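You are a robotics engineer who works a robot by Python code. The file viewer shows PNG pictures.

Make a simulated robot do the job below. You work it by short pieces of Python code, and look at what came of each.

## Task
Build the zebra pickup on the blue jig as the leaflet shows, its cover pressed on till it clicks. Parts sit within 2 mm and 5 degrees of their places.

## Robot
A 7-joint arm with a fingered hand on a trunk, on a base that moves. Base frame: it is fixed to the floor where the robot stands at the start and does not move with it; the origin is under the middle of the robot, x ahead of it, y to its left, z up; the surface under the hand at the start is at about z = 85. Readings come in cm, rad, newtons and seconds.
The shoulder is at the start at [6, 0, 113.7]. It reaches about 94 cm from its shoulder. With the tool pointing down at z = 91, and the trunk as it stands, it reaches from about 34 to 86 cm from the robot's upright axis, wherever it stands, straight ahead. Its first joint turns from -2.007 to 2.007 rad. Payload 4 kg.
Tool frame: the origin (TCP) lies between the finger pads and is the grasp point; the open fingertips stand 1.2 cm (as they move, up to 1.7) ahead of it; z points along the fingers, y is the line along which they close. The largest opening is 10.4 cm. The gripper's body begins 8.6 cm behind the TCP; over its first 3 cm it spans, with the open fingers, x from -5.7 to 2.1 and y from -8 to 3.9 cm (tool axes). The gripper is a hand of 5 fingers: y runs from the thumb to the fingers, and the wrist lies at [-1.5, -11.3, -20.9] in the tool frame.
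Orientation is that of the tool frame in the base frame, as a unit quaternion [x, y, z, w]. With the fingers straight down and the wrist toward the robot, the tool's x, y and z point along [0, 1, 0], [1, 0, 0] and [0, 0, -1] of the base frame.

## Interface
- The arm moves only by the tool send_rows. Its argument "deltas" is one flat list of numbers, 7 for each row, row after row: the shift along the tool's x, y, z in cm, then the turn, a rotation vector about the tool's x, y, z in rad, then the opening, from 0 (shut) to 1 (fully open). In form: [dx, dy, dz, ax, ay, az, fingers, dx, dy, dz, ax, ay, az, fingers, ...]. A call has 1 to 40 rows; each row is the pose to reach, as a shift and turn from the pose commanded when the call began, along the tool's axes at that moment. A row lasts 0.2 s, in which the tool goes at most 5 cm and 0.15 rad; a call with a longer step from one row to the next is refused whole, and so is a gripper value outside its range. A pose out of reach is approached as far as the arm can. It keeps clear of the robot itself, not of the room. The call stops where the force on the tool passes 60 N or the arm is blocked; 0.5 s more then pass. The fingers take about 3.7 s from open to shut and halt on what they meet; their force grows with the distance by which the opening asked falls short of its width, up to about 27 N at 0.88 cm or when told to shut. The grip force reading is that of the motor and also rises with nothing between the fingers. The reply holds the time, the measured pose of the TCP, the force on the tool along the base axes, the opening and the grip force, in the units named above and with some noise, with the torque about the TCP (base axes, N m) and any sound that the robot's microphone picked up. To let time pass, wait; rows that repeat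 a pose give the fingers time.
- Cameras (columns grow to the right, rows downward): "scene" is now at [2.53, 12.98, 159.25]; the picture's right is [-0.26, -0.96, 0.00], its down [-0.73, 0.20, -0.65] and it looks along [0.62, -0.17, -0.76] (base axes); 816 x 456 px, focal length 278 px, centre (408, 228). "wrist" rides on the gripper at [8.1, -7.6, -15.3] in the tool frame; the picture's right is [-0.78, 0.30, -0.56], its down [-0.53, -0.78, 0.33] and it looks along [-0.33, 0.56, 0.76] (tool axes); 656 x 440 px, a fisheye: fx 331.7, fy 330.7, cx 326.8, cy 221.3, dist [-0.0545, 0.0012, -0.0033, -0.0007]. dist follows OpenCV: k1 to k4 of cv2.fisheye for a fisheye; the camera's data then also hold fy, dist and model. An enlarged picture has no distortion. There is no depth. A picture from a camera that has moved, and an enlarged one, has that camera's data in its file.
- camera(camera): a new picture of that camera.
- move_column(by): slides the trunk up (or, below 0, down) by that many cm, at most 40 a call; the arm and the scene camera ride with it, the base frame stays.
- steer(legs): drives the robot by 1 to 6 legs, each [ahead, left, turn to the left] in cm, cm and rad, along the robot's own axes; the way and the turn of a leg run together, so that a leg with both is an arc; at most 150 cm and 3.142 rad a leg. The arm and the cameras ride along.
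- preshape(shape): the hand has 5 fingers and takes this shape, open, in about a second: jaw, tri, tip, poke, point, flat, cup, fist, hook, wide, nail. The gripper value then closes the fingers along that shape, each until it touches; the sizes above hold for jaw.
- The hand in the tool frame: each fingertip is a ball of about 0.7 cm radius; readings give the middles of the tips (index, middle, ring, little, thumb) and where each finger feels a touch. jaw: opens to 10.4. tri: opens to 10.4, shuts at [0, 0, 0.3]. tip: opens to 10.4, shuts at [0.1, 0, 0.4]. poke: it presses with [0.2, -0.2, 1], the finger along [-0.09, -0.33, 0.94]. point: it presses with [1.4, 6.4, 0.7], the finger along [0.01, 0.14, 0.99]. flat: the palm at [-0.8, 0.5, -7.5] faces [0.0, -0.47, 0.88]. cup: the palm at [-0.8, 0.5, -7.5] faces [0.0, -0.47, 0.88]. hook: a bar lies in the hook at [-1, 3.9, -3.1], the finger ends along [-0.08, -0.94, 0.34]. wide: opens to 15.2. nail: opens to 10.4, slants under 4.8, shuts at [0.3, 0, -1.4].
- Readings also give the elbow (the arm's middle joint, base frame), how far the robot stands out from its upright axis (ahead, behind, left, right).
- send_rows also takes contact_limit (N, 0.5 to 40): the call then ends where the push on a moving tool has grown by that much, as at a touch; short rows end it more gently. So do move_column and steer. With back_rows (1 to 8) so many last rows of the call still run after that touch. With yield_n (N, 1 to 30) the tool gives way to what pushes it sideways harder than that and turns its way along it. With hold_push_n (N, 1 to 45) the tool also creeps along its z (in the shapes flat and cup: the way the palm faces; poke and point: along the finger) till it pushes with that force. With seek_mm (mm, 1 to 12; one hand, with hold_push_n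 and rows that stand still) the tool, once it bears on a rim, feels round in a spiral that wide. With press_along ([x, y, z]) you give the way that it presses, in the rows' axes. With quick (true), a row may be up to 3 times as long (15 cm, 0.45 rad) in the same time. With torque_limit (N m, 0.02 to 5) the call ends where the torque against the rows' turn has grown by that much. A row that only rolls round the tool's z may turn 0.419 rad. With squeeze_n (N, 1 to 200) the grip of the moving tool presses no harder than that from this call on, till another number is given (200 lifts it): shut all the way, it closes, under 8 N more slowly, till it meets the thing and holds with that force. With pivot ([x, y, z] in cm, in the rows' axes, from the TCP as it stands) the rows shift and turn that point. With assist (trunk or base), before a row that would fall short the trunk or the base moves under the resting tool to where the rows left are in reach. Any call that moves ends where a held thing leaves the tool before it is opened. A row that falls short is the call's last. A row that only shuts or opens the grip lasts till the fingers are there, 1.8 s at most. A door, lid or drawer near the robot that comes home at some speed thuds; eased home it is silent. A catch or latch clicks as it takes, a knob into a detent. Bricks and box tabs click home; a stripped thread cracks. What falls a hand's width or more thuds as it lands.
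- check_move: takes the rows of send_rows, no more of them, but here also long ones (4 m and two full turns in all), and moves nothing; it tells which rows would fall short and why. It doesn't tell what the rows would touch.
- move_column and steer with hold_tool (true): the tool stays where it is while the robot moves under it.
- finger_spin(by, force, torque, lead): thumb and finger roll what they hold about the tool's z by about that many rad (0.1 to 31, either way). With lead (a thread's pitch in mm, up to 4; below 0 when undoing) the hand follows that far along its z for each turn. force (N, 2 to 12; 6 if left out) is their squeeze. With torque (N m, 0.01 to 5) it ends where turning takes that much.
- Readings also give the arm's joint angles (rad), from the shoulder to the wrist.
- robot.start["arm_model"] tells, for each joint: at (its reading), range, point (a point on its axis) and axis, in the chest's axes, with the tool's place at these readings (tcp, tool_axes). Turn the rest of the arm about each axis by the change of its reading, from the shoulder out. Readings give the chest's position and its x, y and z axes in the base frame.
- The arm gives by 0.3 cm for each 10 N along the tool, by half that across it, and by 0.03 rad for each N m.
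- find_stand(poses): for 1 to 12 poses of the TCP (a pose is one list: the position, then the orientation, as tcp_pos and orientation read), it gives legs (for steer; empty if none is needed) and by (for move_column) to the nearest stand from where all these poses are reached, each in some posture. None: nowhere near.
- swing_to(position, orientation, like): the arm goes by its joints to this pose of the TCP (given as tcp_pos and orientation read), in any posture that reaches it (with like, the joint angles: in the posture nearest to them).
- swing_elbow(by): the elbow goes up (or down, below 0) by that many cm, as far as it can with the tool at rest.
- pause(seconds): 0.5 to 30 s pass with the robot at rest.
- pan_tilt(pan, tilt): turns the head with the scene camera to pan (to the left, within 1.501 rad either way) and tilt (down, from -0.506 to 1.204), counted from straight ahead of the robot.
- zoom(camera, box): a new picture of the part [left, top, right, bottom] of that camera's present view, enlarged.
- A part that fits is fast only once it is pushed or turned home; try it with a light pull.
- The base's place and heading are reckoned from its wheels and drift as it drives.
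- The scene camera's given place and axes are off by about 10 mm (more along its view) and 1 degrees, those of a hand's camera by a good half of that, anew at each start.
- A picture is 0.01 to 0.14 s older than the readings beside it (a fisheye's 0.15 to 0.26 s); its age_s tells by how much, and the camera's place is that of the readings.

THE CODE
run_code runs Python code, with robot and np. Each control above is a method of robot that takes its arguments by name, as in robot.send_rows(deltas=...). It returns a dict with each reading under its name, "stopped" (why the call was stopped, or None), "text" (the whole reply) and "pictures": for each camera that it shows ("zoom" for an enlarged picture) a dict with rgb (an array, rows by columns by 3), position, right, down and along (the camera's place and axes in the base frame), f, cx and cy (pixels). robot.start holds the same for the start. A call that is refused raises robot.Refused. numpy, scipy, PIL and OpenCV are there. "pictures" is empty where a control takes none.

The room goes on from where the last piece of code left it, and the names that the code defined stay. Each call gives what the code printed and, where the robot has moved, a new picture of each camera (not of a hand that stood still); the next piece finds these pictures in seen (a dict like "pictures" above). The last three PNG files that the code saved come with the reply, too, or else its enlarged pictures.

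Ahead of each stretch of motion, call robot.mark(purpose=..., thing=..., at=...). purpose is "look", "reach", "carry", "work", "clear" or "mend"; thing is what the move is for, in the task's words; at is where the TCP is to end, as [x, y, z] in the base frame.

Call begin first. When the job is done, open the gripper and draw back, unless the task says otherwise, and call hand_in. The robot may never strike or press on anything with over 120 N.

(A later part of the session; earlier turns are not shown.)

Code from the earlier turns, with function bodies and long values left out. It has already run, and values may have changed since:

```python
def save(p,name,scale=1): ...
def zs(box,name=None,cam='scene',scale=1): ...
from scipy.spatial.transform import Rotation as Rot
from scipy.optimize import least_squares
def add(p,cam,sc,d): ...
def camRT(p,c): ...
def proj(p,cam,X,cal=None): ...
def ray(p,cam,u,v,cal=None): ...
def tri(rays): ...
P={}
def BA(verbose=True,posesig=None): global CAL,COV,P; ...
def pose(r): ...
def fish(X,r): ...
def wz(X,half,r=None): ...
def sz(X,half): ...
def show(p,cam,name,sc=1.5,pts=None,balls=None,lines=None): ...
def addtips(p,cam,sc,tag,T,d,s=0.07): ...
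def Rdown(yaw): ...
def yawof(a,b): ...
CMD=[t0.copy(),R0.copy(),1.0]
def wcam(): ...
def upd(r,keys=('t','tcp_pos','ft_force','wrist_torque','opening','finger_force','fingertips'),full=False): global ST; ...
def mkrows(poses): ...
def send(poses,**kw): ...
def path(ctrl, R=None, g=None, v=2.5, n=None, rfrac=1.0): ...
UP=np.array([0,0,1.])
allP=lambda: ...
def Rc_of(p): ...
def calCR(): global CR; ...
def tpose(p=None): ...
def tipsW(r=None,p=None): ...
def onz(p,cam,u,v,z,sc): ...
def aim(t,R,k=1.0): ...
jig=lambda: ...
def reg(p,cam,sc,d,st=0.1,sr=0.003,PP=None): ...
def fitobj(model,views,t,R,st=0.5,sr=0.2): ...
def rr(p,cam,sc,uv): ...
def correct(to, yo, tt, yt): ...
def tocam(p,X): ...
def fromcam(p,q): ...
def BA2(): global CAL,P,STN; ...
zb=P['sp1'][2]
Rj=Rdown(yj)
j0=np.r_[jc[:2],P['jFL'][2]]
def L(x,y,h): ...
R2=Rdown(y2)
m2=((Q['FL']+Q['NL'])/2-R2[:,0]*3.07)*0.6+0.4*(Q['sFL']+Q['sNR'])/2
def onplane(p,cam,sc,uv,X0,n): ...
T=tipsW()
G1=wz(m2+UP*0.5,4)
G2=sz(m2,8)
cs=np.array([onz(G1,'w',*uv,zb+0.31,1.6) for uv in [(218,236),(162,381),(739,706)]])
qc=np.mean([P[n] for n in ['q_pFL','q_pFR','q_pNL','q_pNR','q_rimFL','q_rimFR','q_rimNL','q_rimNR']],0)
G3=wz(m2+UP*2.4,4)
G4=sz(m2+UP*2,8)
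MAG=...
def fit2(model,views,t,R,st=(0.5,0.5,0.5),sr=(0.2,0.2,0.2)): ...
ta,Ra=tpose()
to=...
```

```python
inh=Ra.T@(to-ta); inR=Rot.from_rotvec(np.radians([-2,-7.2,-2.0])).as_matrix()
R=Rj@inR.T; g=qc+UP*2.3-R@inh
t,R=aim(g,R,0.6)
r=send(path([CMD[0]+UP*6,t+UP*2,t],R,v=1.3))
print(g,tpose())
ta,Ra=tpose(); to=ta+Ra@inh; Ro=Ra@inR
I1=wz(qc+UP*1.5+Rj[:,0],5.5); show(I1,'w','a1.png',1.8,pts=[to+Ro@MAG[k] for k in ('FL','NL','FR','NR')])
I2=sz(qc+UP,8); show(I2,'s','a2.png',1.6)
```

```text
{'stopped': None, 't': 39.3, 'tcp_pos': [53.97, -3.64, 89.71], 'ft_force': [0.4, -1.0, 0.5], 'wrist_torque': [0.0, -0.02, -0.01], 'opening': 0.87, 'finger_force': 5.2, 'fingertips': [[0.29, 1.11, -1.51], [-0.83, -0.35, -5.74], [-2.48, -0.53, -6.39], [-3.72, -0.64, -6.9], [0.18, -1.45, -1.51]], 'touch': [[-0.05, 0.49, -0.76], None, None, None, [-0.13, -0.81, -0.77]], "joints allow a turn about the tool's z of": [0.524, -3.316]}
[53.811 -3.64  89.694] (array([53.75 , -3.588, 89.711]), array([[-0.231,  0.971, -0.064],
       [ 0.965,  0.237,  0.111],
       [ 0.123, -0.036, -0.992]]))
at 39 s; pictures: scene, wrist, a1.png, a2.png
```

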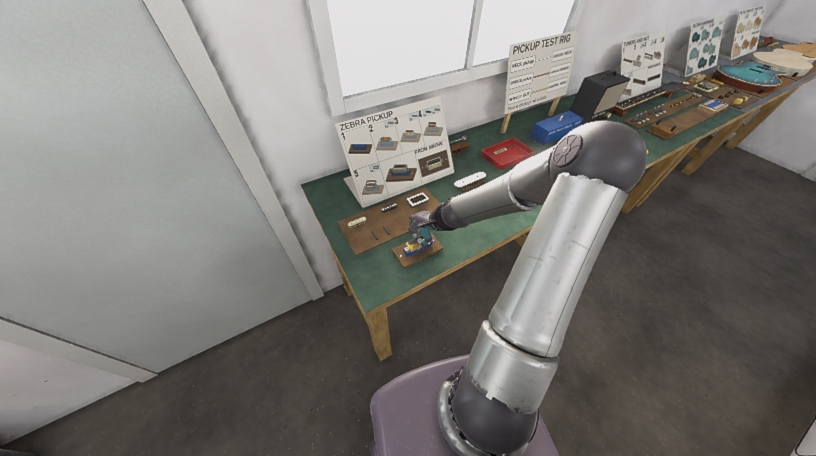

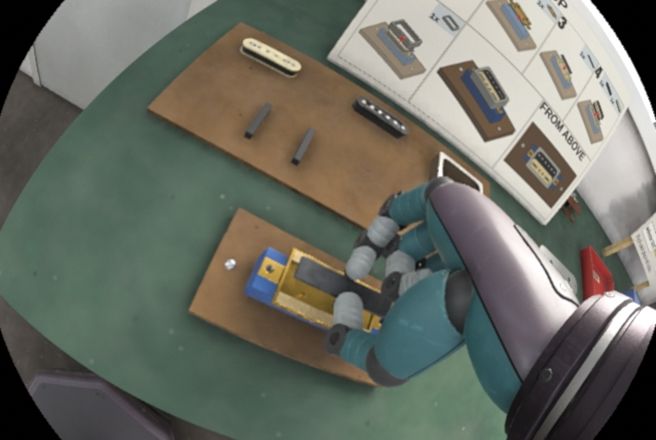

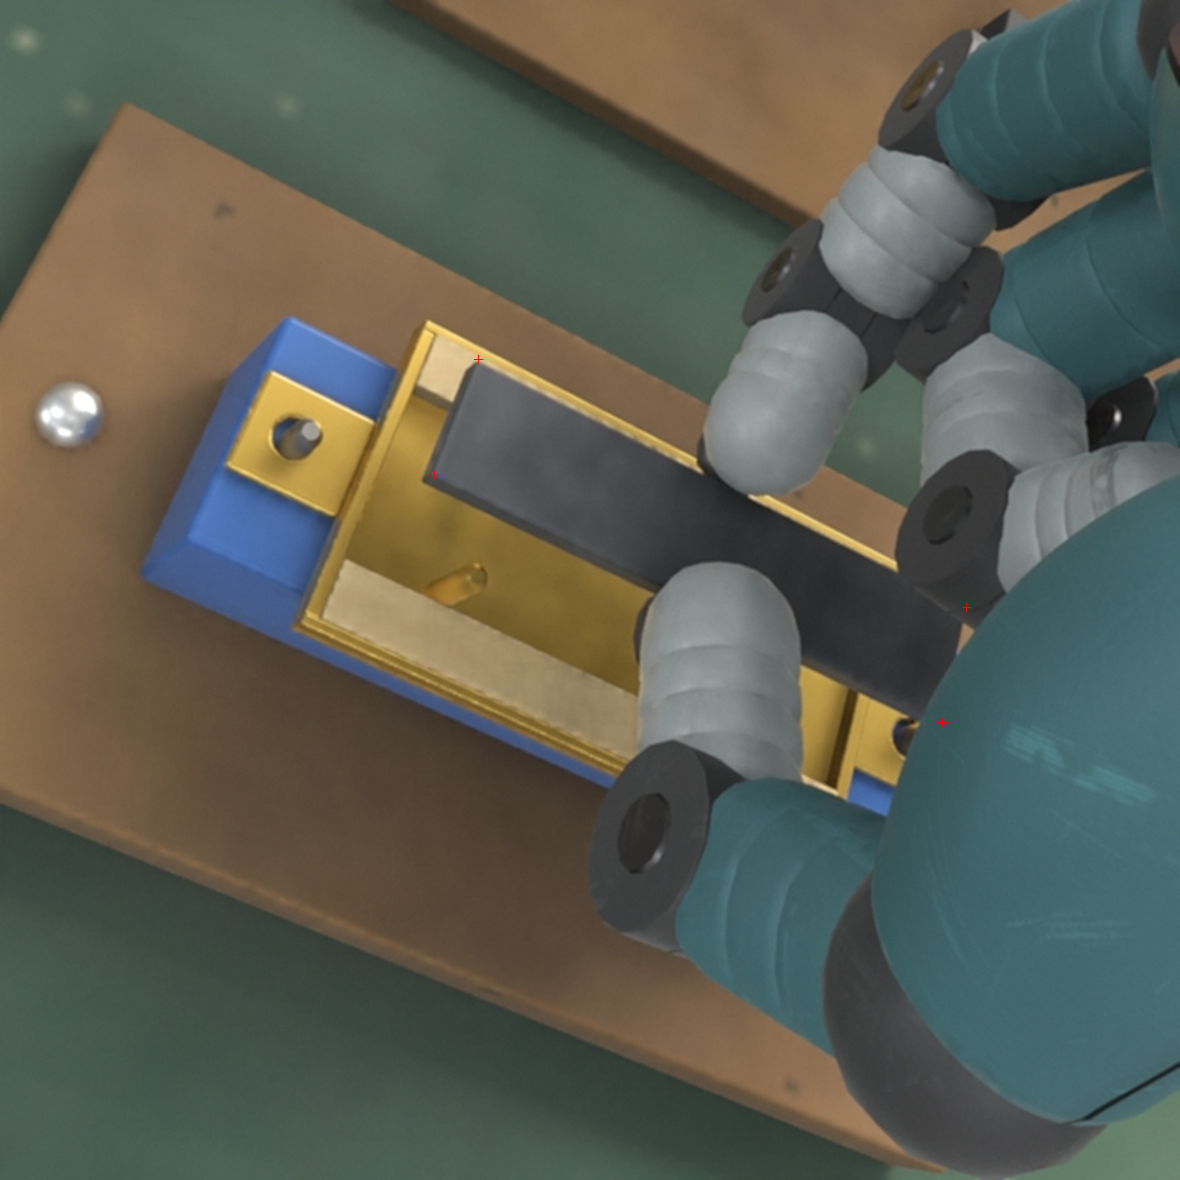

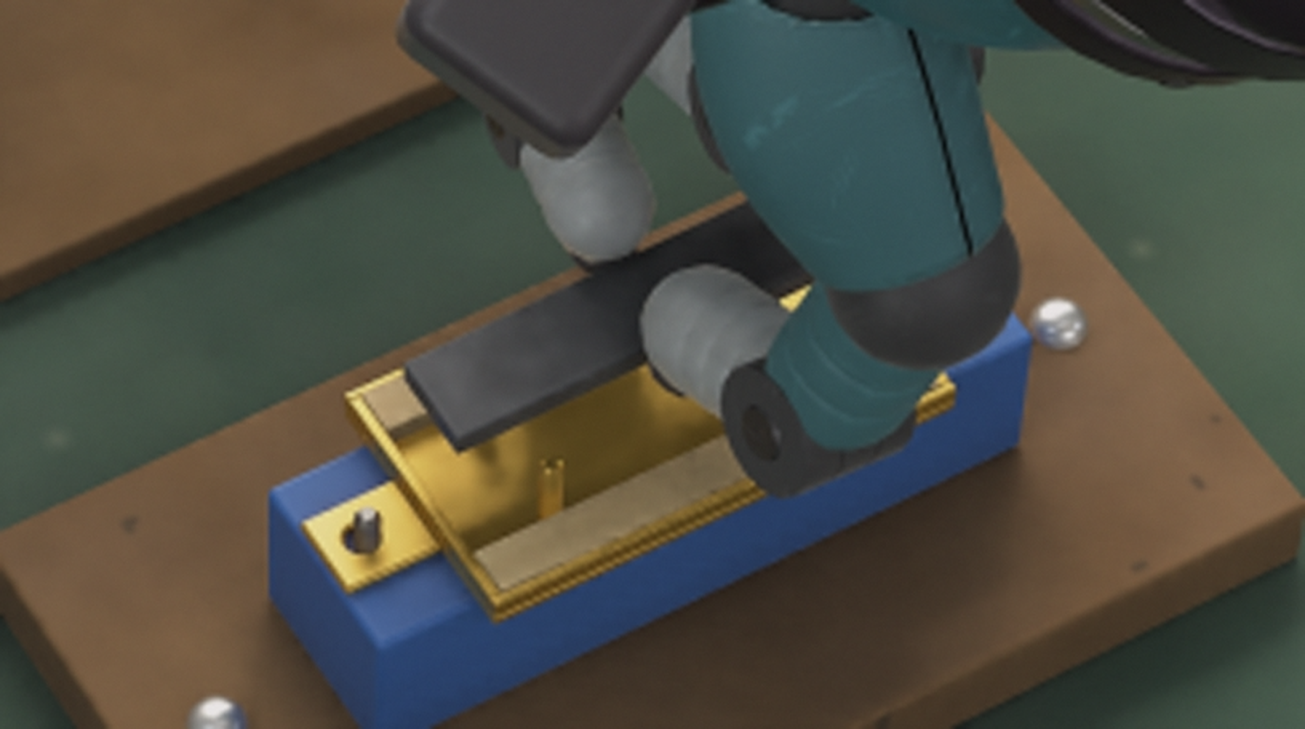

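```python
i1=reg(I1,'w',1.8,dict(t2=(24,40),t3=(287,104),jbFL=(127,102),sp8=(224,210),jFL=(290,317),jNL=(190,539),scL=(69,414),jpL=(311,431),q_rimFL=(428,320),q_pNL=(479,574),sp10=(792,1086)))
i2=reg(I2,'s',1.6,dict(t3=(56,437),sp8=(129,524),jFL=(271,491),jNL=(382,646),jNR=(1032,335),scR=(1058,323),sp9=(1197,482),sp10=(1139,566),jpL=(368,512),q_rimFL=(345,395),q_pNL=(553,463)))
VW=[(i1,'w',1.8,1,[('FL',(477,363)),('NL',(434,480)),('NLb',(423,483)),('FL-FR',(880,565)),('NLb-NRb',(900,712)),('FR-NR',(957,645))]),(i2,'s',1.6,0.7,[('FL',(405,364)),('NLb',(458,453)),('FL-FR',(735,207)),('NLb-NRb',(630,370))])]
tq,Rq=fit2(MAG,VW,to+i1['position']-I1['position'],Ro,st=(0.15,0.1,0.07))
print((tq-qc)@Rj,np.degrees(Rot.from_matrix(Rj.T@Rq).as_rotvec()))
tq1,Rq1=fit2(MAG,VW[:1],to+i1['position']-I1['position'],Ro,st=(0.15,0.1,0.07))
print((tq1-qc)@Rj,np.degrees(Rot.from_matrix(Rj.T@Rq1).as_rotvec()))
```

```text
reg w [ 0.12   0.046  0.133 -0.001 -0.001  0.   ] res 0.9 0.44
reg s [ 0.024  0.031 -0.011 -0.     0.    -0.   ] res 1.8 0.46
fit [-0.087  0.091  0.216] deg [ 1.245 -2.     0.392] sd [0.019 0.022 0.046] [1.798 0.551 0.289] res [-0.8  0.9 -1.1 -1.3 -0.8  1.4  0.4  0.9 -0.2  0.4 -1.8  1.2 -1.6 -1.9 -1.1]
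[-0.007  0.174 -2.233] [ 1.194 -2.075  0.408]
fit [-0.024  0.022  0.02 ] deg [ 0.333  0.022 -0.4  ] sd [0.025 0.026 0.062] [2.138 0.661 0.306] res [ 0.3 -0.5 -0.  -0.9 -0.3  1.5 -0.7  0.6  0. ]
[ 0.056  0.105 -2.43 ] [ 0.282 -0.053 -0.384]
at 39 s; pictures: none, as the robot has not moved
```

```python
t=CMD[0]+Rj@np.array([-0.02,-0.13,1.15]); R=CMD[1]
r=send(path([t+UP*0.9,t],R,n=5),contact_limit=2)
print(tpose())
I1=wz(qc+UP*1.0+Rj[:,0],5.5); show(I1,'w','a1.png',1.8)
I2=sz(qc+UP,8); show(I2,'s','a2.png',1.6)
```

```text
{'stopped': None, 't': 40.7, 'tcp_pos': [53.74, -3.64, 88.55], 'ft_force': [0.0, -1.1, -0.2], 'wrist_torque': [-0.03, 0.0, 0.02], 'opening': 0.87, 'finger_force': 4.7, 'fingertips': [[0.29, 1.11, -1.51], [-0.83, -0.35, -5.74], [-2.48, -0.53, -6.39], [-3.72, -0.64, -6.9], [0.18, -1.45, -1.51]], 'touch': [[-0.17, 0.51, -0.77], None, None, None, [-0.07, -0.81, -0.76]], "joints allow a turn about the tool's z of": [0.698, -3.316]}
(array([53.722, -3.603, 88.631]), array([[-0.233,  0.97 , -0.065],
       [ 0.964,  0.239,  0.113],
       [ 0.125, -0.036, -0.991]]))
at 41 s; pictures: scene, wrist, a1.png, a2.png
```

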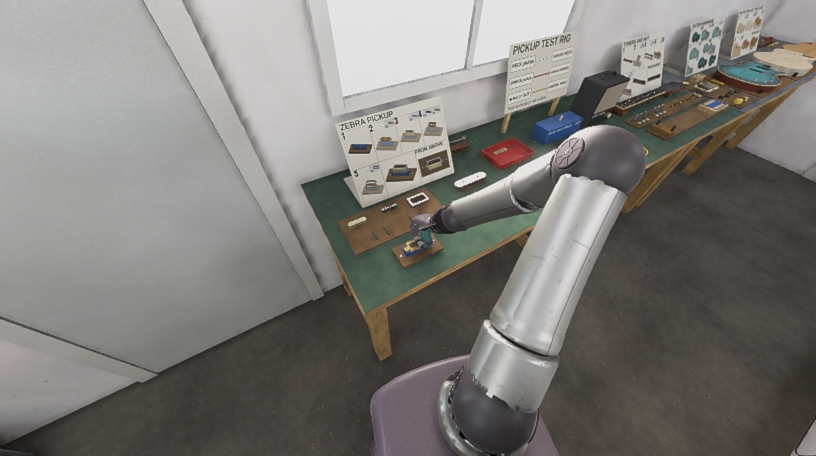

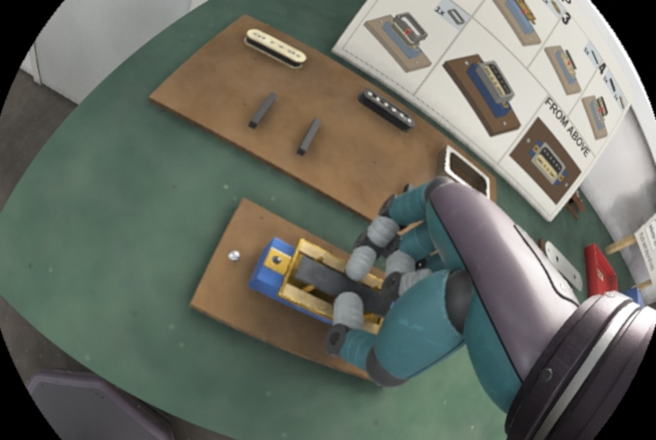

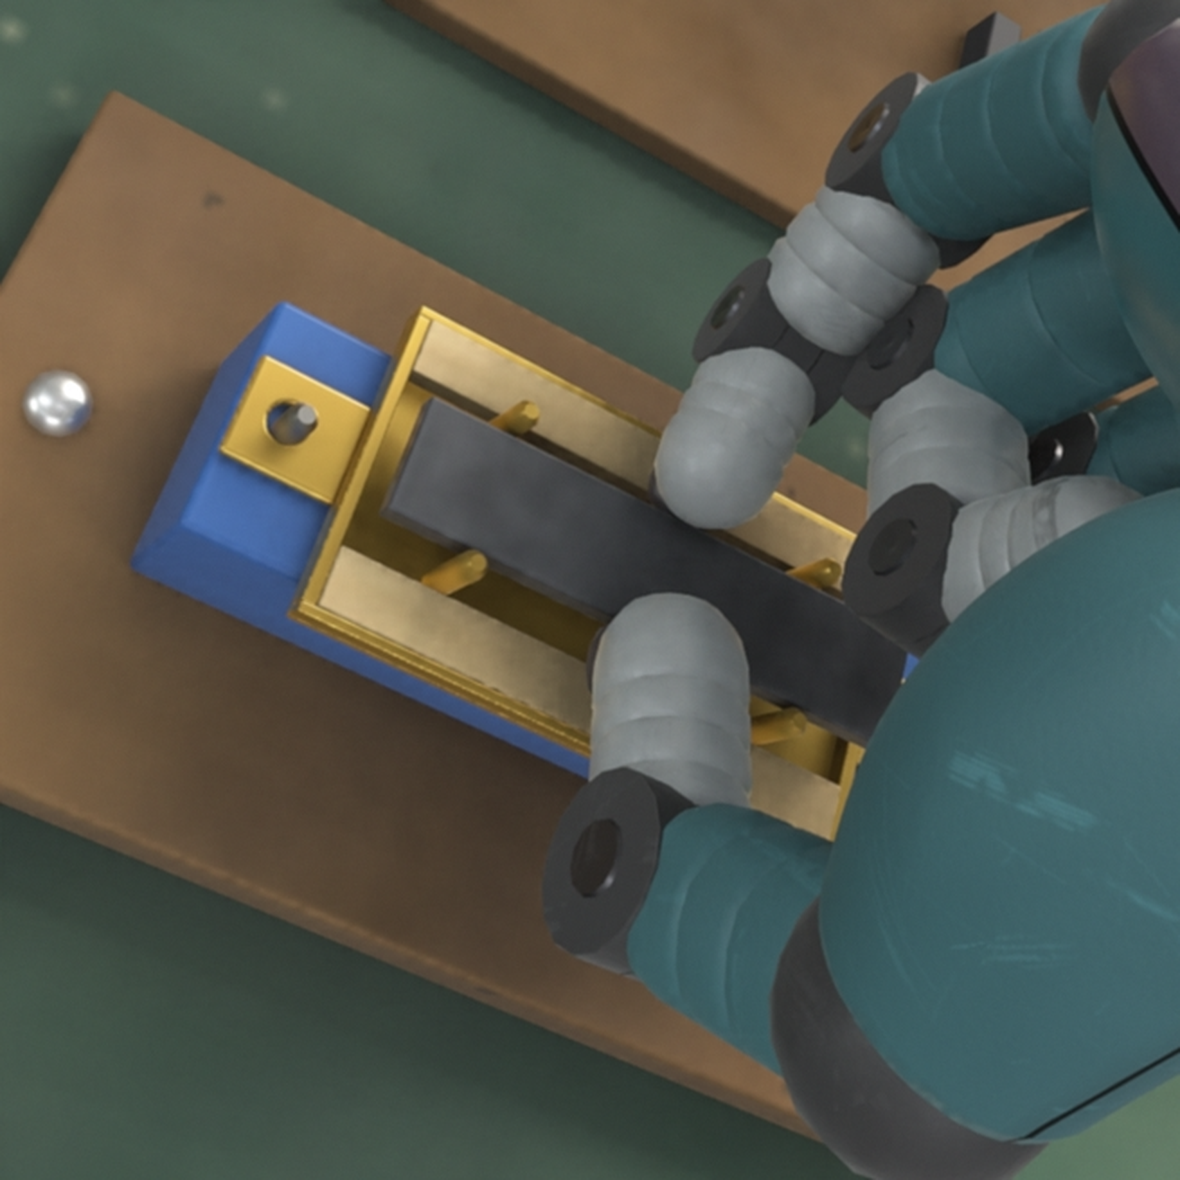

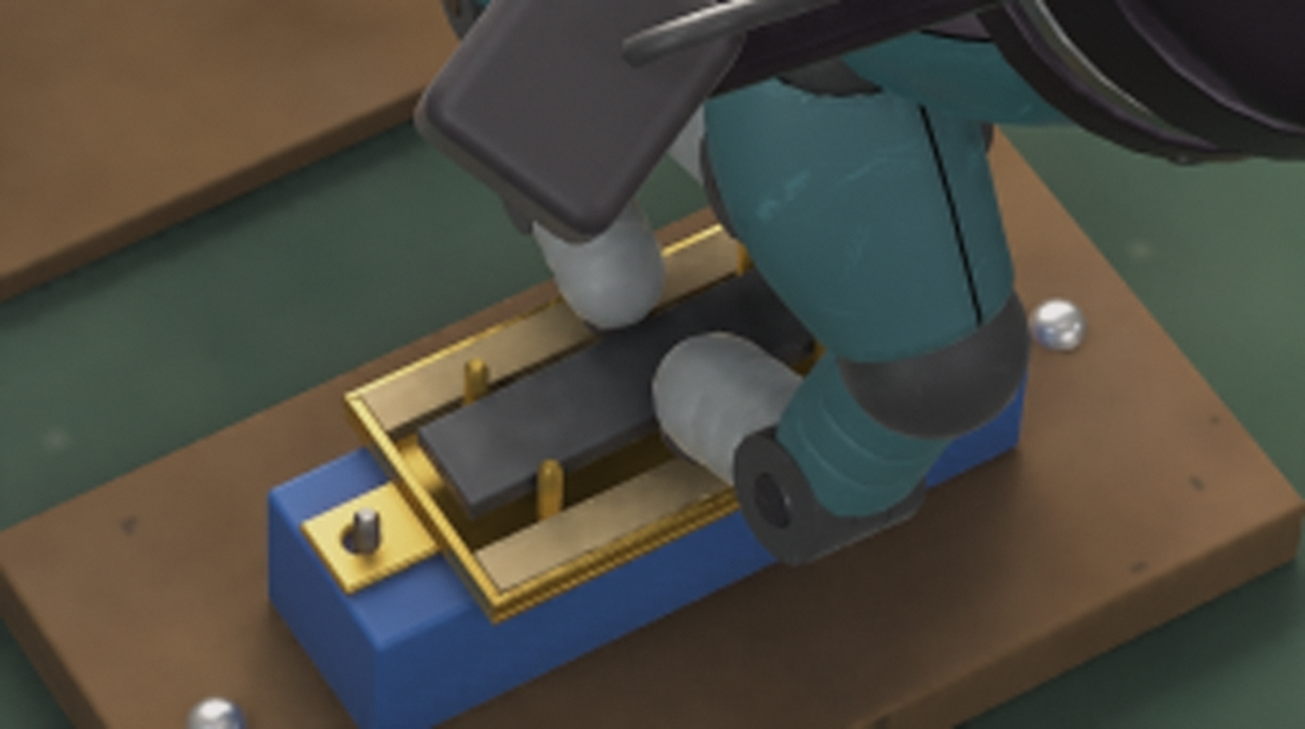

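```python
i1=reg(I1,'w',1.8,dict(t2=(11,29),t3=(274,99),jbFL=(114,91),sp8=(213,200),jFL=(284,302),jNL=(182,526),scL=(57,403),jpL=(307,414),q_rimFL=(424,305),q_pNL=(477,562),q_pFL=(531,410),q_pFR=(833,571),q_pNR=(797,720)))
i2=reg(I2,'s',1.6,dict(t3=(55,437),sp8=(128,525),jFL=(270,491),jNL=(381,646),scR=(1057,324),sp9=(1196,483),sp10=(1138,567),jpL=(367,513),q_rimFL=(344,396),q_pNL=(551,464),q_pFL=(476,362)))
ta,Ra=tpose(); to=ta+Ra@inh; Ro=Ra@inR
VW=[(i1,'w',1.8,1,[('FL',(434,398)),('NL',(391,512)),('NLb',(381,515)),('FL-FR',(835,603)),('NLb-NRb',(840,738)),('FR-NR',(904,665))]),(i2,'s',1.6,0.7,[('FL',(417,430)),('NLb',(470,518)),('FL-FR',(735,278)),('NLb-NRb',(640,437))])]
for V in (VW,VW[:1]):
    tq,Rq=fit2(MAG,V,to+i1['position']-I1['position'],Ro,st=(0.15,0.1,0.07)); print((tq-qc)@Rj,np.degrees(Rot.from_matrix(Rj.T@Rq).as_rotvec()))
```

```text
reg w [-0.039 -0.039  0.143 -0.003 -0.     0.002] res 1.2 0.68
reg s [ 0.024  0.022 -0.009 -0.001  0.     0.   ] res 1.2 0.36
fit [-0.122  0.073  0.251] deg [ 1.799 -2.516  0.791] sd [0.02  0.022 0.047] [1.837 0.572 0.3  ] res [-1.1  1.3 -1.1 -1.4 -1.1  1.4  0.   1.3 -0.2  0.7 -2.1  1.2 -1.8 -2.  -1.8]
[-0.09  -0.051 -1.128] [ 1.742 -2.49   0.696]
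fit [-0.05  -0.003  0.026] deg [ 0.764 -0.155 -0.135] sd [0.025 0.026 0.063] [2.182 0.674 0.311] res [ 0.2 -0.4  0.2 -0.9 -0.4  1.4 -1.1  0.9  0.1]
[-0.019 -0.128 -1.353] [ 0.709 -0.129 -0.231]
at 41 s; pictures: none, as the robot has not moved
```

```python
t=CMD[0]+Rj@np.array([0.055,0.08,0]); R=CMD[1]@Rot.from_rotvec([0,0.015,0]).as_matrix()
r=send([(t-UP*z,R,0.0) for z in (0.15,0.35,0.5,0.6,0.68,0.75,0.75)],contact_limit=1.8)
print(tpose())
I1=wz(qc+UP*1.0+Rj[:,0],5.5); show(I1,'w','a1.png',1.6)
I2=sz(qc+UP,8); show(I2,'s','a2.png',1.4)
```

```text
{'stopped': "stopped in row 4: the force on the tool changed by as much as was asked; the commanded pose now lies on the row's line, as far along as the tool got", 't': 42.0, 'tcp_pos': [53.84, -3.68, 88.26], 'ft_force': [-0.6, -0.8, 0.0], 'wrist_torque': [0.01, -0.04, 0.01], 'opening': 0.88, 'finger_force': 4.6, 'fingertips': [[0.29, 1.11, -1.51], [-0.83, -0.35, -5.74], [-2.48, -0.53, -6.39], [-3.72, -0.64, -6.9], [0.18, -1.45, -1.51]], 'touch': [[-0.14, 0.63, -0.81], None, None, None, [-0.15, -0.81, -0.72]], "joints allow a turn about the tool's z of": [0.698, -3.316], 'stopped in row 4': "the force on the tool changed by as much as was asked; the commanded pose now lies on the row's line, as far along as the tool got"}
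(array([53.812, -3.651, 88.337]), array([[-0.23 ,  0.971, -0.071],
       [ 0.964,  0.237,  0.123],
       [ 0.136, -0.04 , -0.99 ]]))
at 42 s; pictures: scene, wrist, a1.png, a2.png
```

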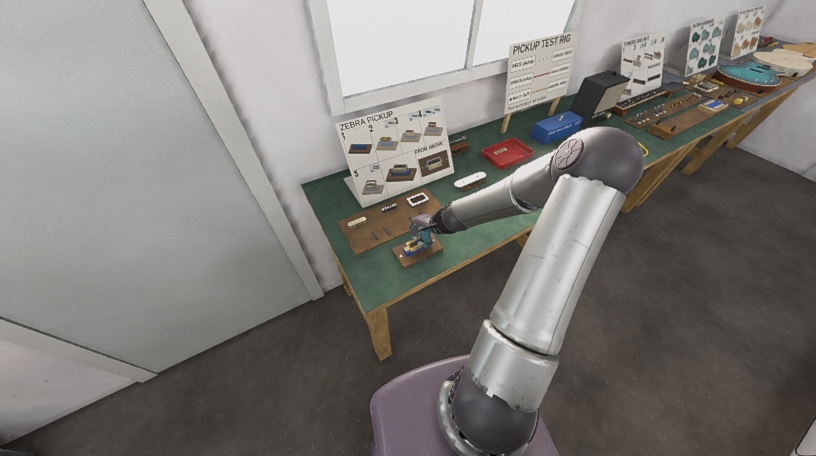

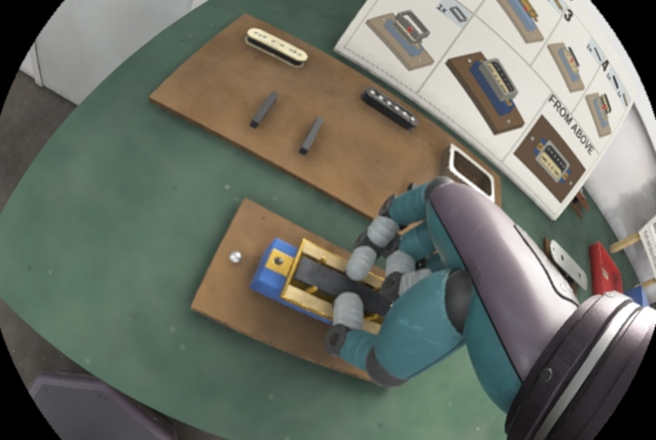

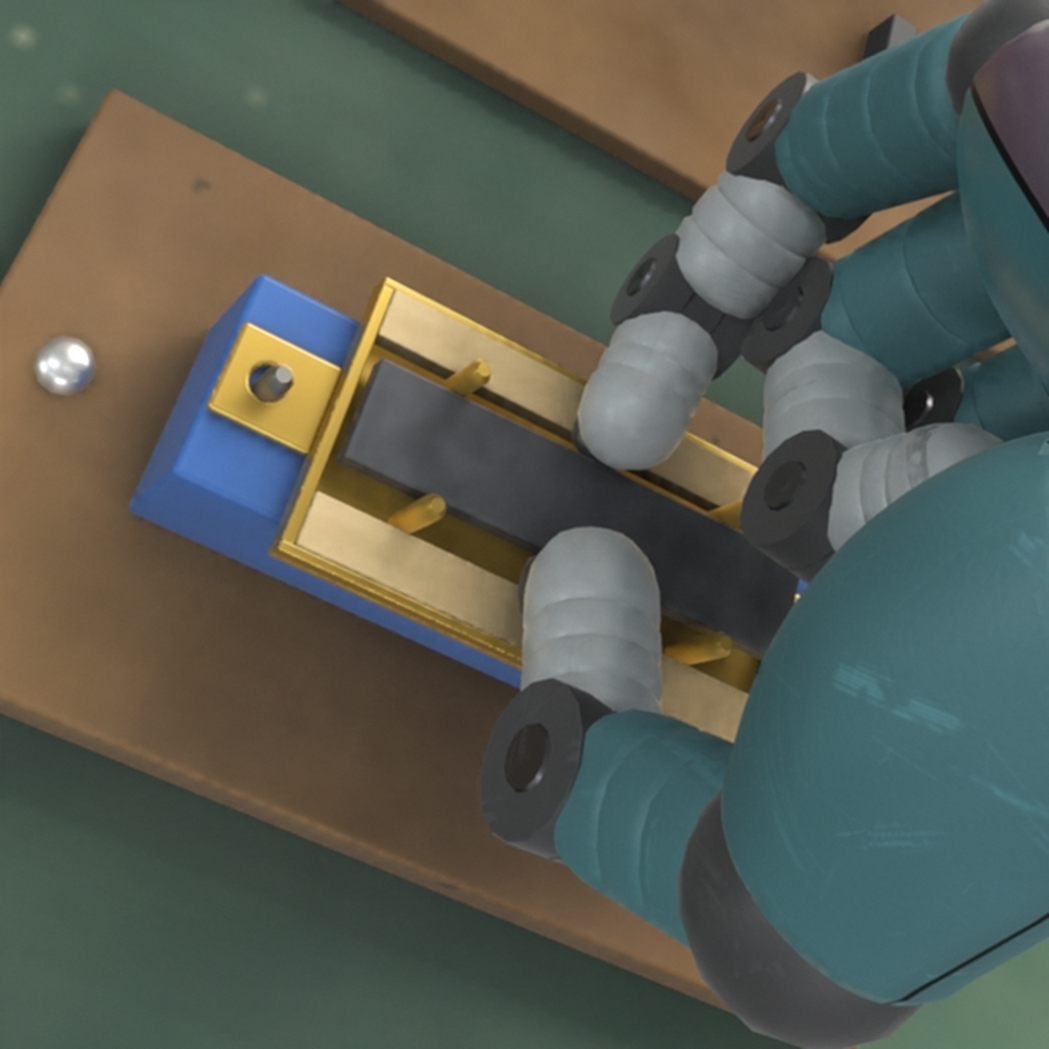

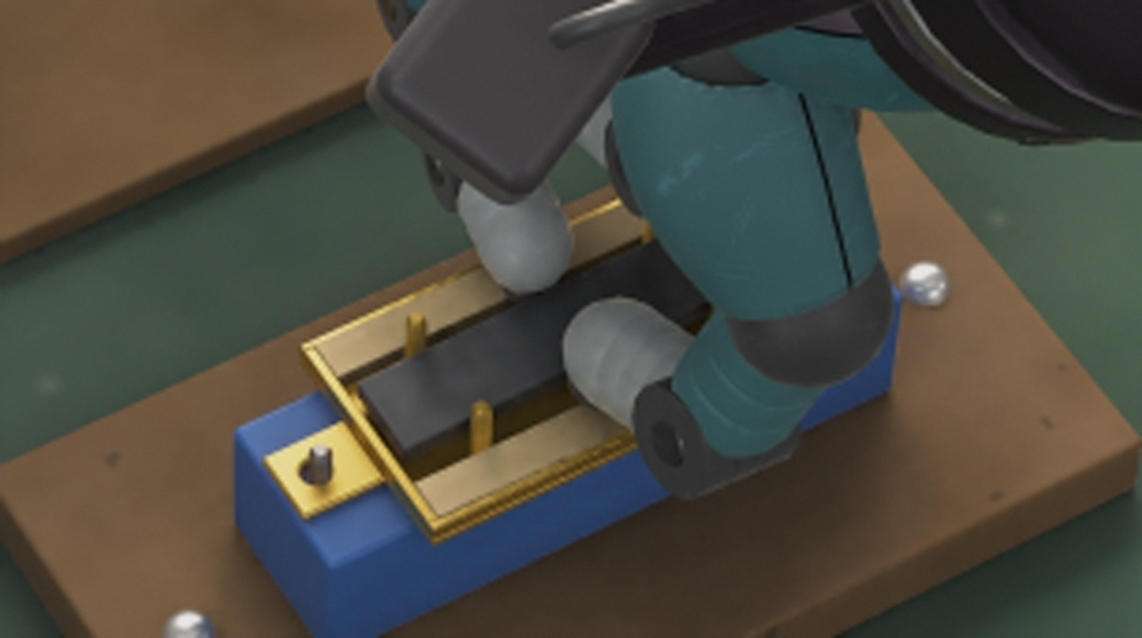

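```python
i1=reg(I1,'w',1.6,dict(t2=(21,36),t3=(257,96),jbFL=(115,89),sp8=(201,185),jFL=(263,274),jNL=(173,470),scL=(65,365),jpL=(282,374),q_rimFL=(386,277),q_pNL=(436,504),q_pFL=(483,369),q_pNR=(723,643)))
i2=reg(I2,'s',1.4,dict(t3=(48,384),sp8=(112,460),jFL=(236,430),jNL=(333,566),scR=(925,284),sp9=(1047,423),sp10=(996,496),jpL=(321,450),q_rimFL=(301,347),q_pNL=(482,406),q_pFL=(416,317)))
ta,Ra=tpose(); to=ta+Ra@inh; Ro=Ra@inR
VW=[(i1,'w',1.6,1,[('FL',(385,358)),('NL',(346,458)),('FL-FR',(740,535)),('NLb-NRb',(750,654)),('FR-NR',(797,590))]),(i2,'s',1.4,0.7,[('FL',(358,384)),('NLb',(405,459)),('FL-FR',(640,248)),('NLb-NRb',(550,391))])]
for V in (VW,VW[:1]):
    tq,Rq=fit2(MAG,V,to+i1['position']-I1['position'],Ro,st=(0.15,0.1,0.07)); print((tq-qc)@Rj,np.degrees(Rot.from_matrix(Rj.T@Rq).as_rotvec()))
```

```text
reg w [-0.028  0.026  0.052  0.001  0.     0.002] res 1.2 0.65
reg s [ 0.024  0.011 -0.033 -0.    -0.    -0.   ] res 1.2 0.38
fit [-0.005  0.022  0.102] deg [ 0.739 -1.472 -0.319] sd [0.021 0.024 0.049] [1.915 0.566 0.308] res [-1.4  0.6 -0.1 -0.7 -0.9  1.4 -0.   0.6 -1.3  1.2  0.  -0.8 -0.7]
[ 0.005  0.003 -0.895] [ 0.864 -0.788 -0.311]
fit [ 0.016 -0.008  0.023] deg [-0.645 -0.432 -0.728] sd [0.026 0.028 0.063] [2.467 0.706 0.332] res [-0.5  0.1  0.5 -0.  -1.4  1.3  0. ]
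[ 0.024 -0.026 -0.975] [-0.523  0.252 -0.71 ]
at 42 s; pictures: none, as the robot has not moved
```

```python
t,R=CMD[0],CMD[1]
r=send([(t-UP*z,R,0.0) for z in (0.12,0.24,0.34,0.34,0.34)],contact_limit=3)
print(tpose())
I1=wz(qc+UP*1.0+Rj[:,0],5.5); show(I1,'w','a1.png',1.4)
I2=sz(qc+UP,8); show(I2,'s','a2.png',1.4)
```

```text
{'stopped': "stopped in row 3: the force on the tool changed by as much as was asked; the commanded pose now lies on the row's line, as far along as the tool got", 't': 43.0, 'tcp_pos': [53.83, -3.67, 88.29], 'ft_force': [-1.0, -1.0, 0.1], 'wrist_torque': [-0.02, -0.01, 0.02], 'opening': 0.84, 'finger_force': 5.2, 'fingertips': [[0.29, 1.11, -1.51], [-0.83, -0.35, -5.74], [-2.48, -0.53, -6.39], [-3.72, -0.64, -6.9], [0.18, -1.45, -1.51]], 'touch': [[-0.17, 0.63, -0.84], None, None, None, [-0.12, -0.75, -0.81]], "joints allow a turn about the tool's z of": [0.698, -3.316], 'stopped in row 3': "the force on the tool changed by as much as was asked; the commanded pose now lies on the row's line, as far along as the tool got"}
(array([53.805, -3.641, 88.368]), array([[-0.23 ,  0.971, -0.07 ],
       [ 0.964,  0.237,  0.123],
       [ 0.136, -0.039, -0.99 ]]))
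at 43 s; pictures: scene, wrist, a1.png, a2.png
```

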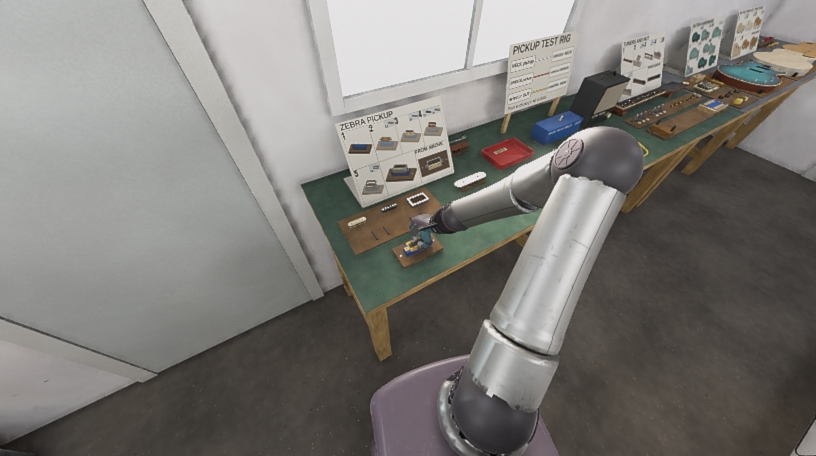

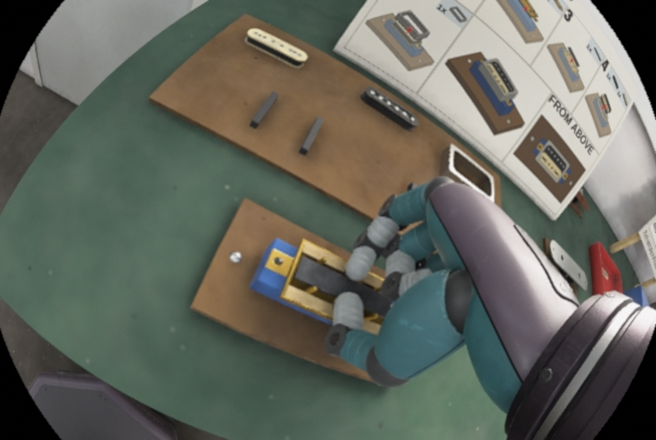

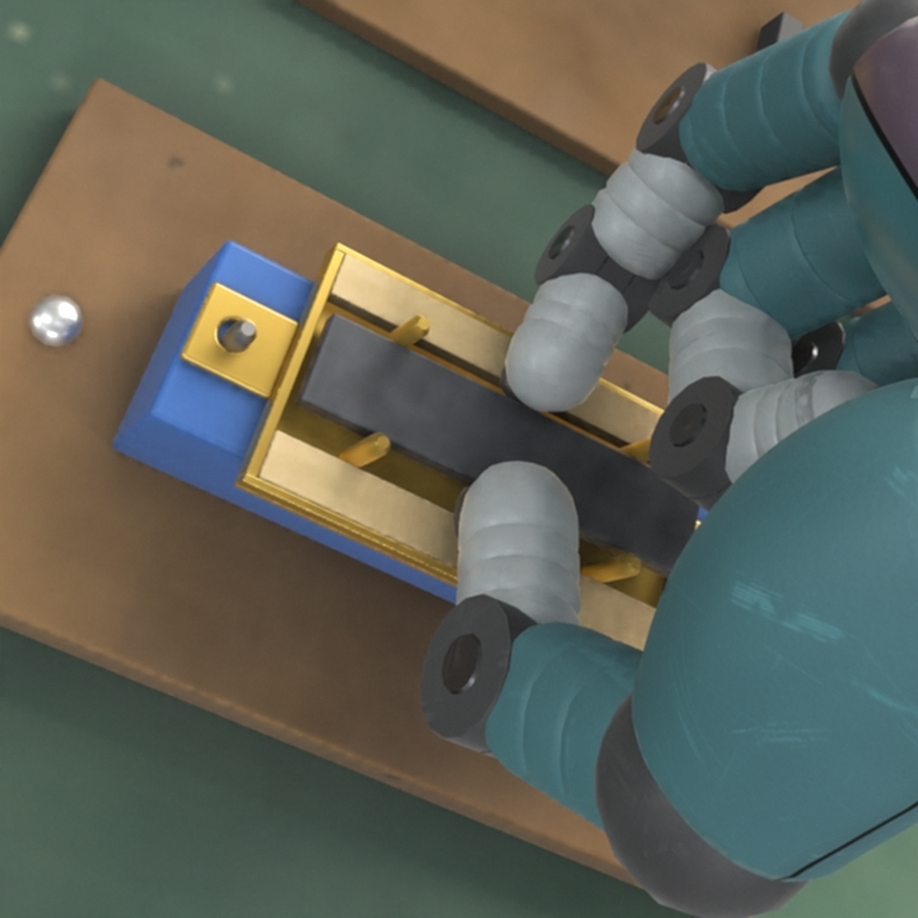

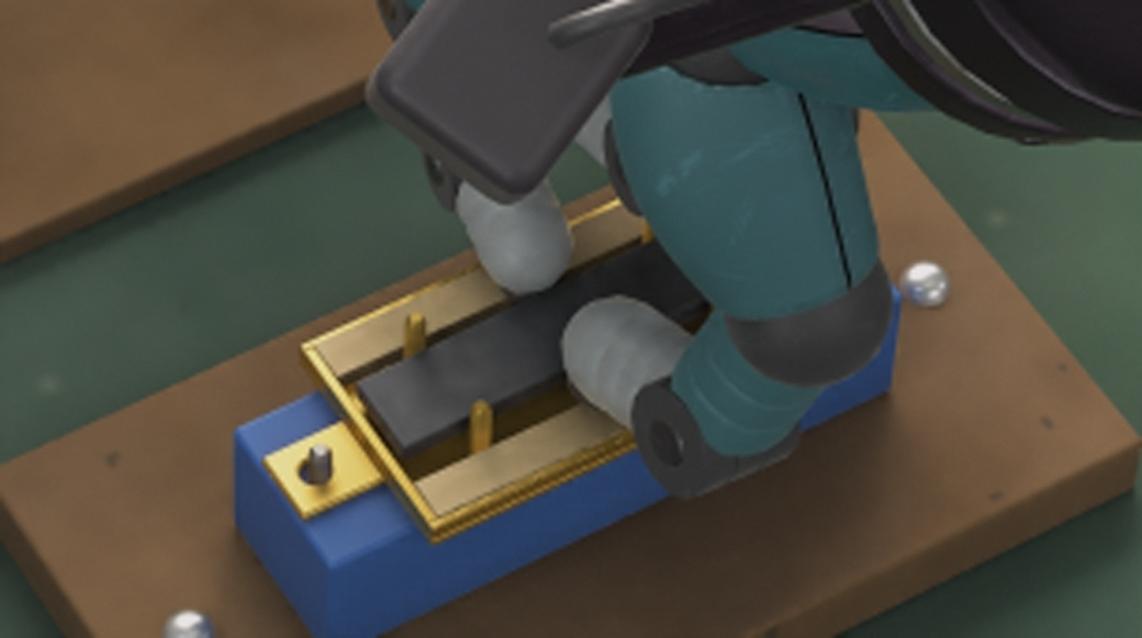

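```python
robot.mark(purpose='clear',thing='magnet',at=[float(x) for x in CMD[0]+UP*3])
r=send([(CMD[0],CMD[1],0.19)])
I1=wz(qc+UP*1.0+Rj[:,0],5.5); show(I1,'w','a1.png',1.6)
I2=sz(qc+UP,8); show(I2,'s','a2.png',1.4)
```

```text
{'stopped': None, 't': 44.0, 'tcp_pos': [53.84, -3.65, 88.3], 'ft_force': [0.1, 0.0, 0.9], 'mean force': [-0.48, -0.16, 0.32], 'wrist_torque': [0.03, 0.01, 0.03], 'opening': 1.92, 'finger_force': 0.0, 'fingertips': [[0.28, 1.58, -1.39], [-0.83, -0.35, -5.74], [-2.48, -0.53, -6.39], [-3.72, -0.64, -6.9], [0.22, -1.81, -1.49]], "joints allow a turn about the tool's z of": [0.698, -3.316]}
at 44 s; pictures: scene, wrist, a1.png, a2.png
```

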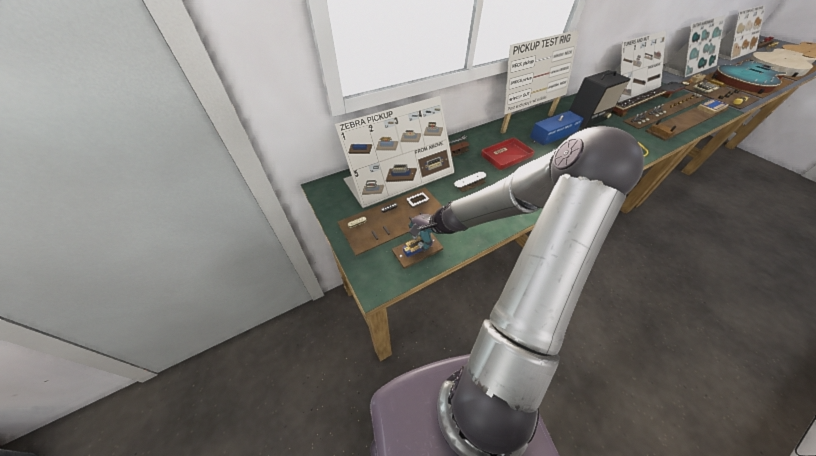

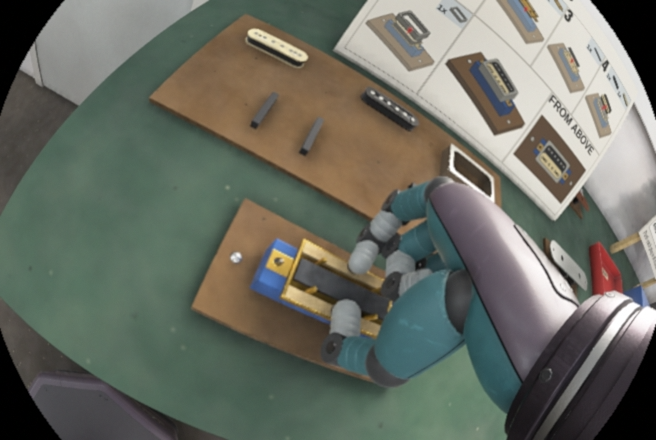

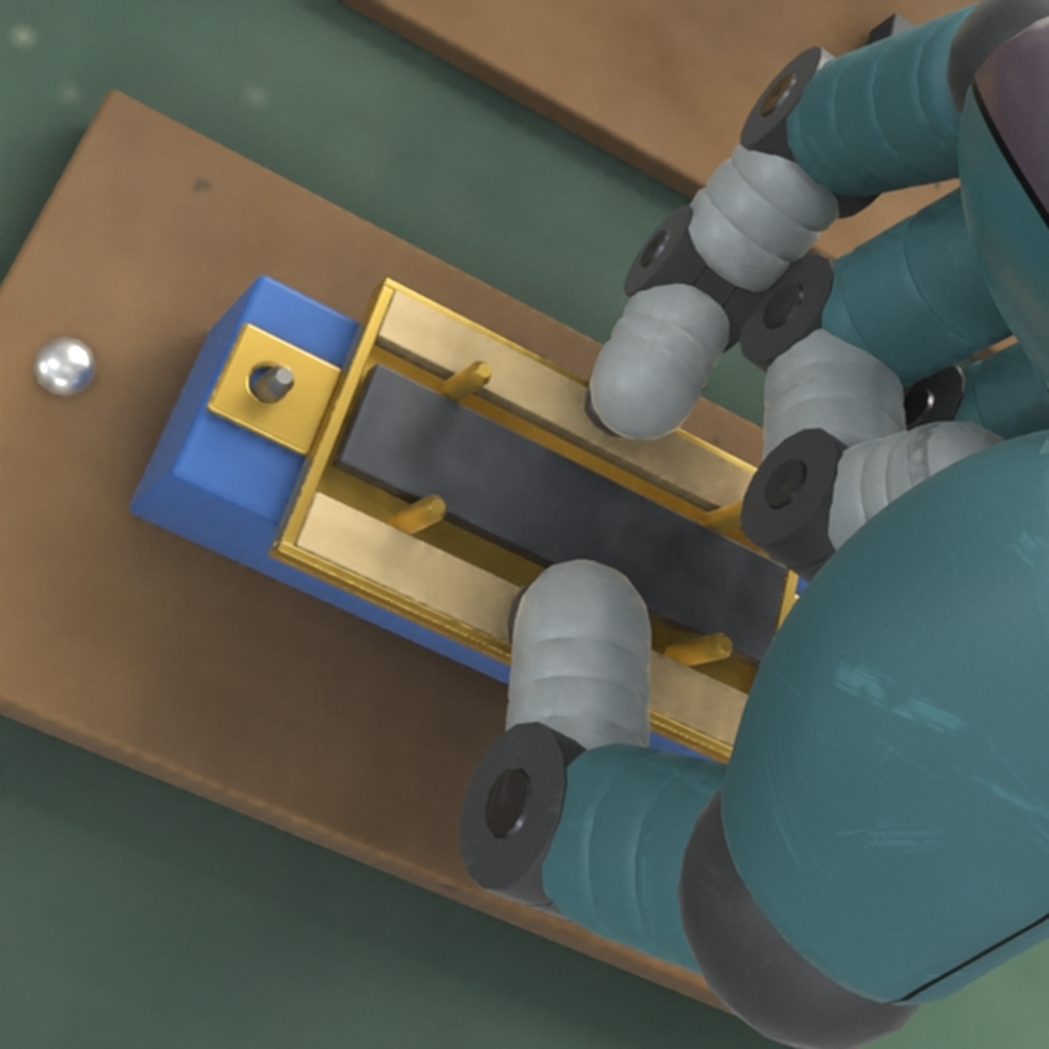

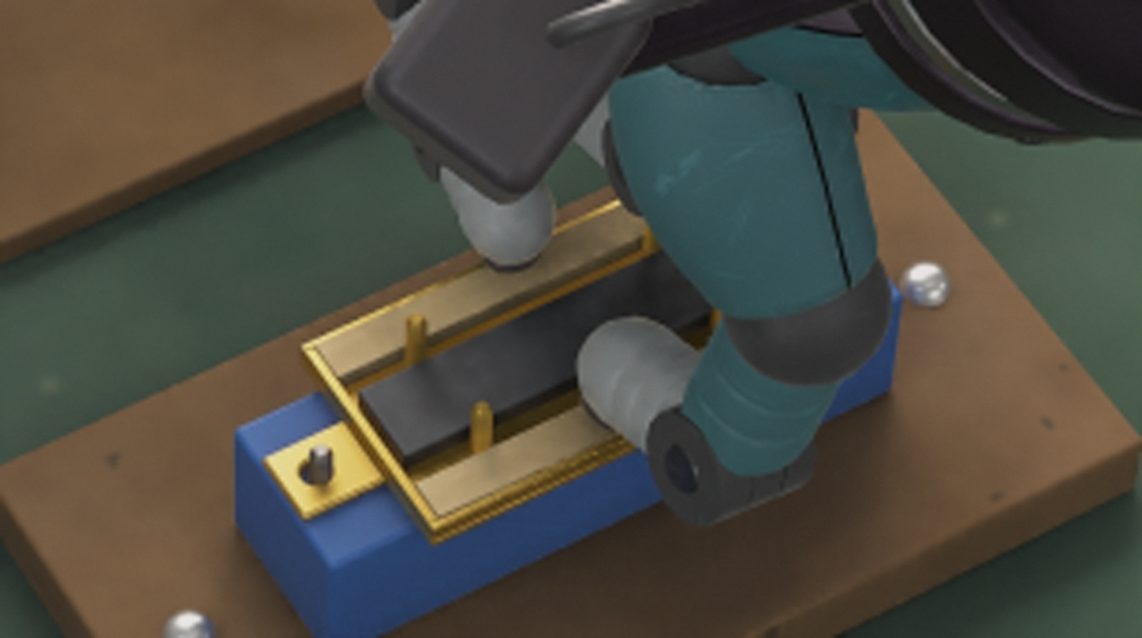

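```python
i1=reg(I1,'w',1.6,dict(t2=(21,37),t3=(257,96),jbFL=(115,90),sp8=(201,186),jFL=(263,275),jNL=(173,471),scL=(65,366),jpL=(282,375),q_rimFL=(386,278),q_pNL=(436,505),q_pFL=(483,370),q_pNR=(723,644)))
i2=reg(I2,'s',1.4,dict(t3=(48,384),sp8=(112,460),jFL=(236,430),jNL=(333,566),scR=(925,284),sp9=(1047,423),sp10=(996,496),jpL=(321,450),q_rimFL=(301,347),q_pNL=(482,406),q_pFL=(416,317)))
for uv in [(379,364),(341,461),(787,569)]: print((onz(i1,'w',*uv,j0[2]+0.47,1.6)-qc)@Rj)
for uv in [(360,392),(405,457)]: print((onz(i2,'s',*uv,j0[2]+0.47,1.4)-qc)@Rj)
ML=[[qc+UP*0.47+Rj@MAG[k] for k in ('FL','FR','NR','NL','FL')]]
J1=wz(qc+UP*0.4+Rj[:,0]*3,2.2); J1.update({k:i1[k] for k in ('position','right','down','along')}); show(J1,'w','a1.png',1.3,lines=ML)
J2=wz(qc+UP*0.4-Rj[:,0]*3,2.2); J2.update({k:i1[k] for k in ('position','right','down','along')}); show(J2,'w','a2.png',1.3,lines=ML)
```

```text
reg w [-0.036  0.019  0.07   0.002  0.     0.002] res 1.3 0.66
reg s [ 0.022  0.009 -0.033 -0.    -0.    -0.   ] res 1.2 0.37
[ 3.011  0.738 -0.47 ]
[ 3.016 -0.583 -0.47 ]
[-3.144  0.73  -0.47 ]
[ 3.02  0.71 -0.47]
[ 3.045 -0.576 -0.47 ]
at 44 s; pictures: a1.png, a2.png
```

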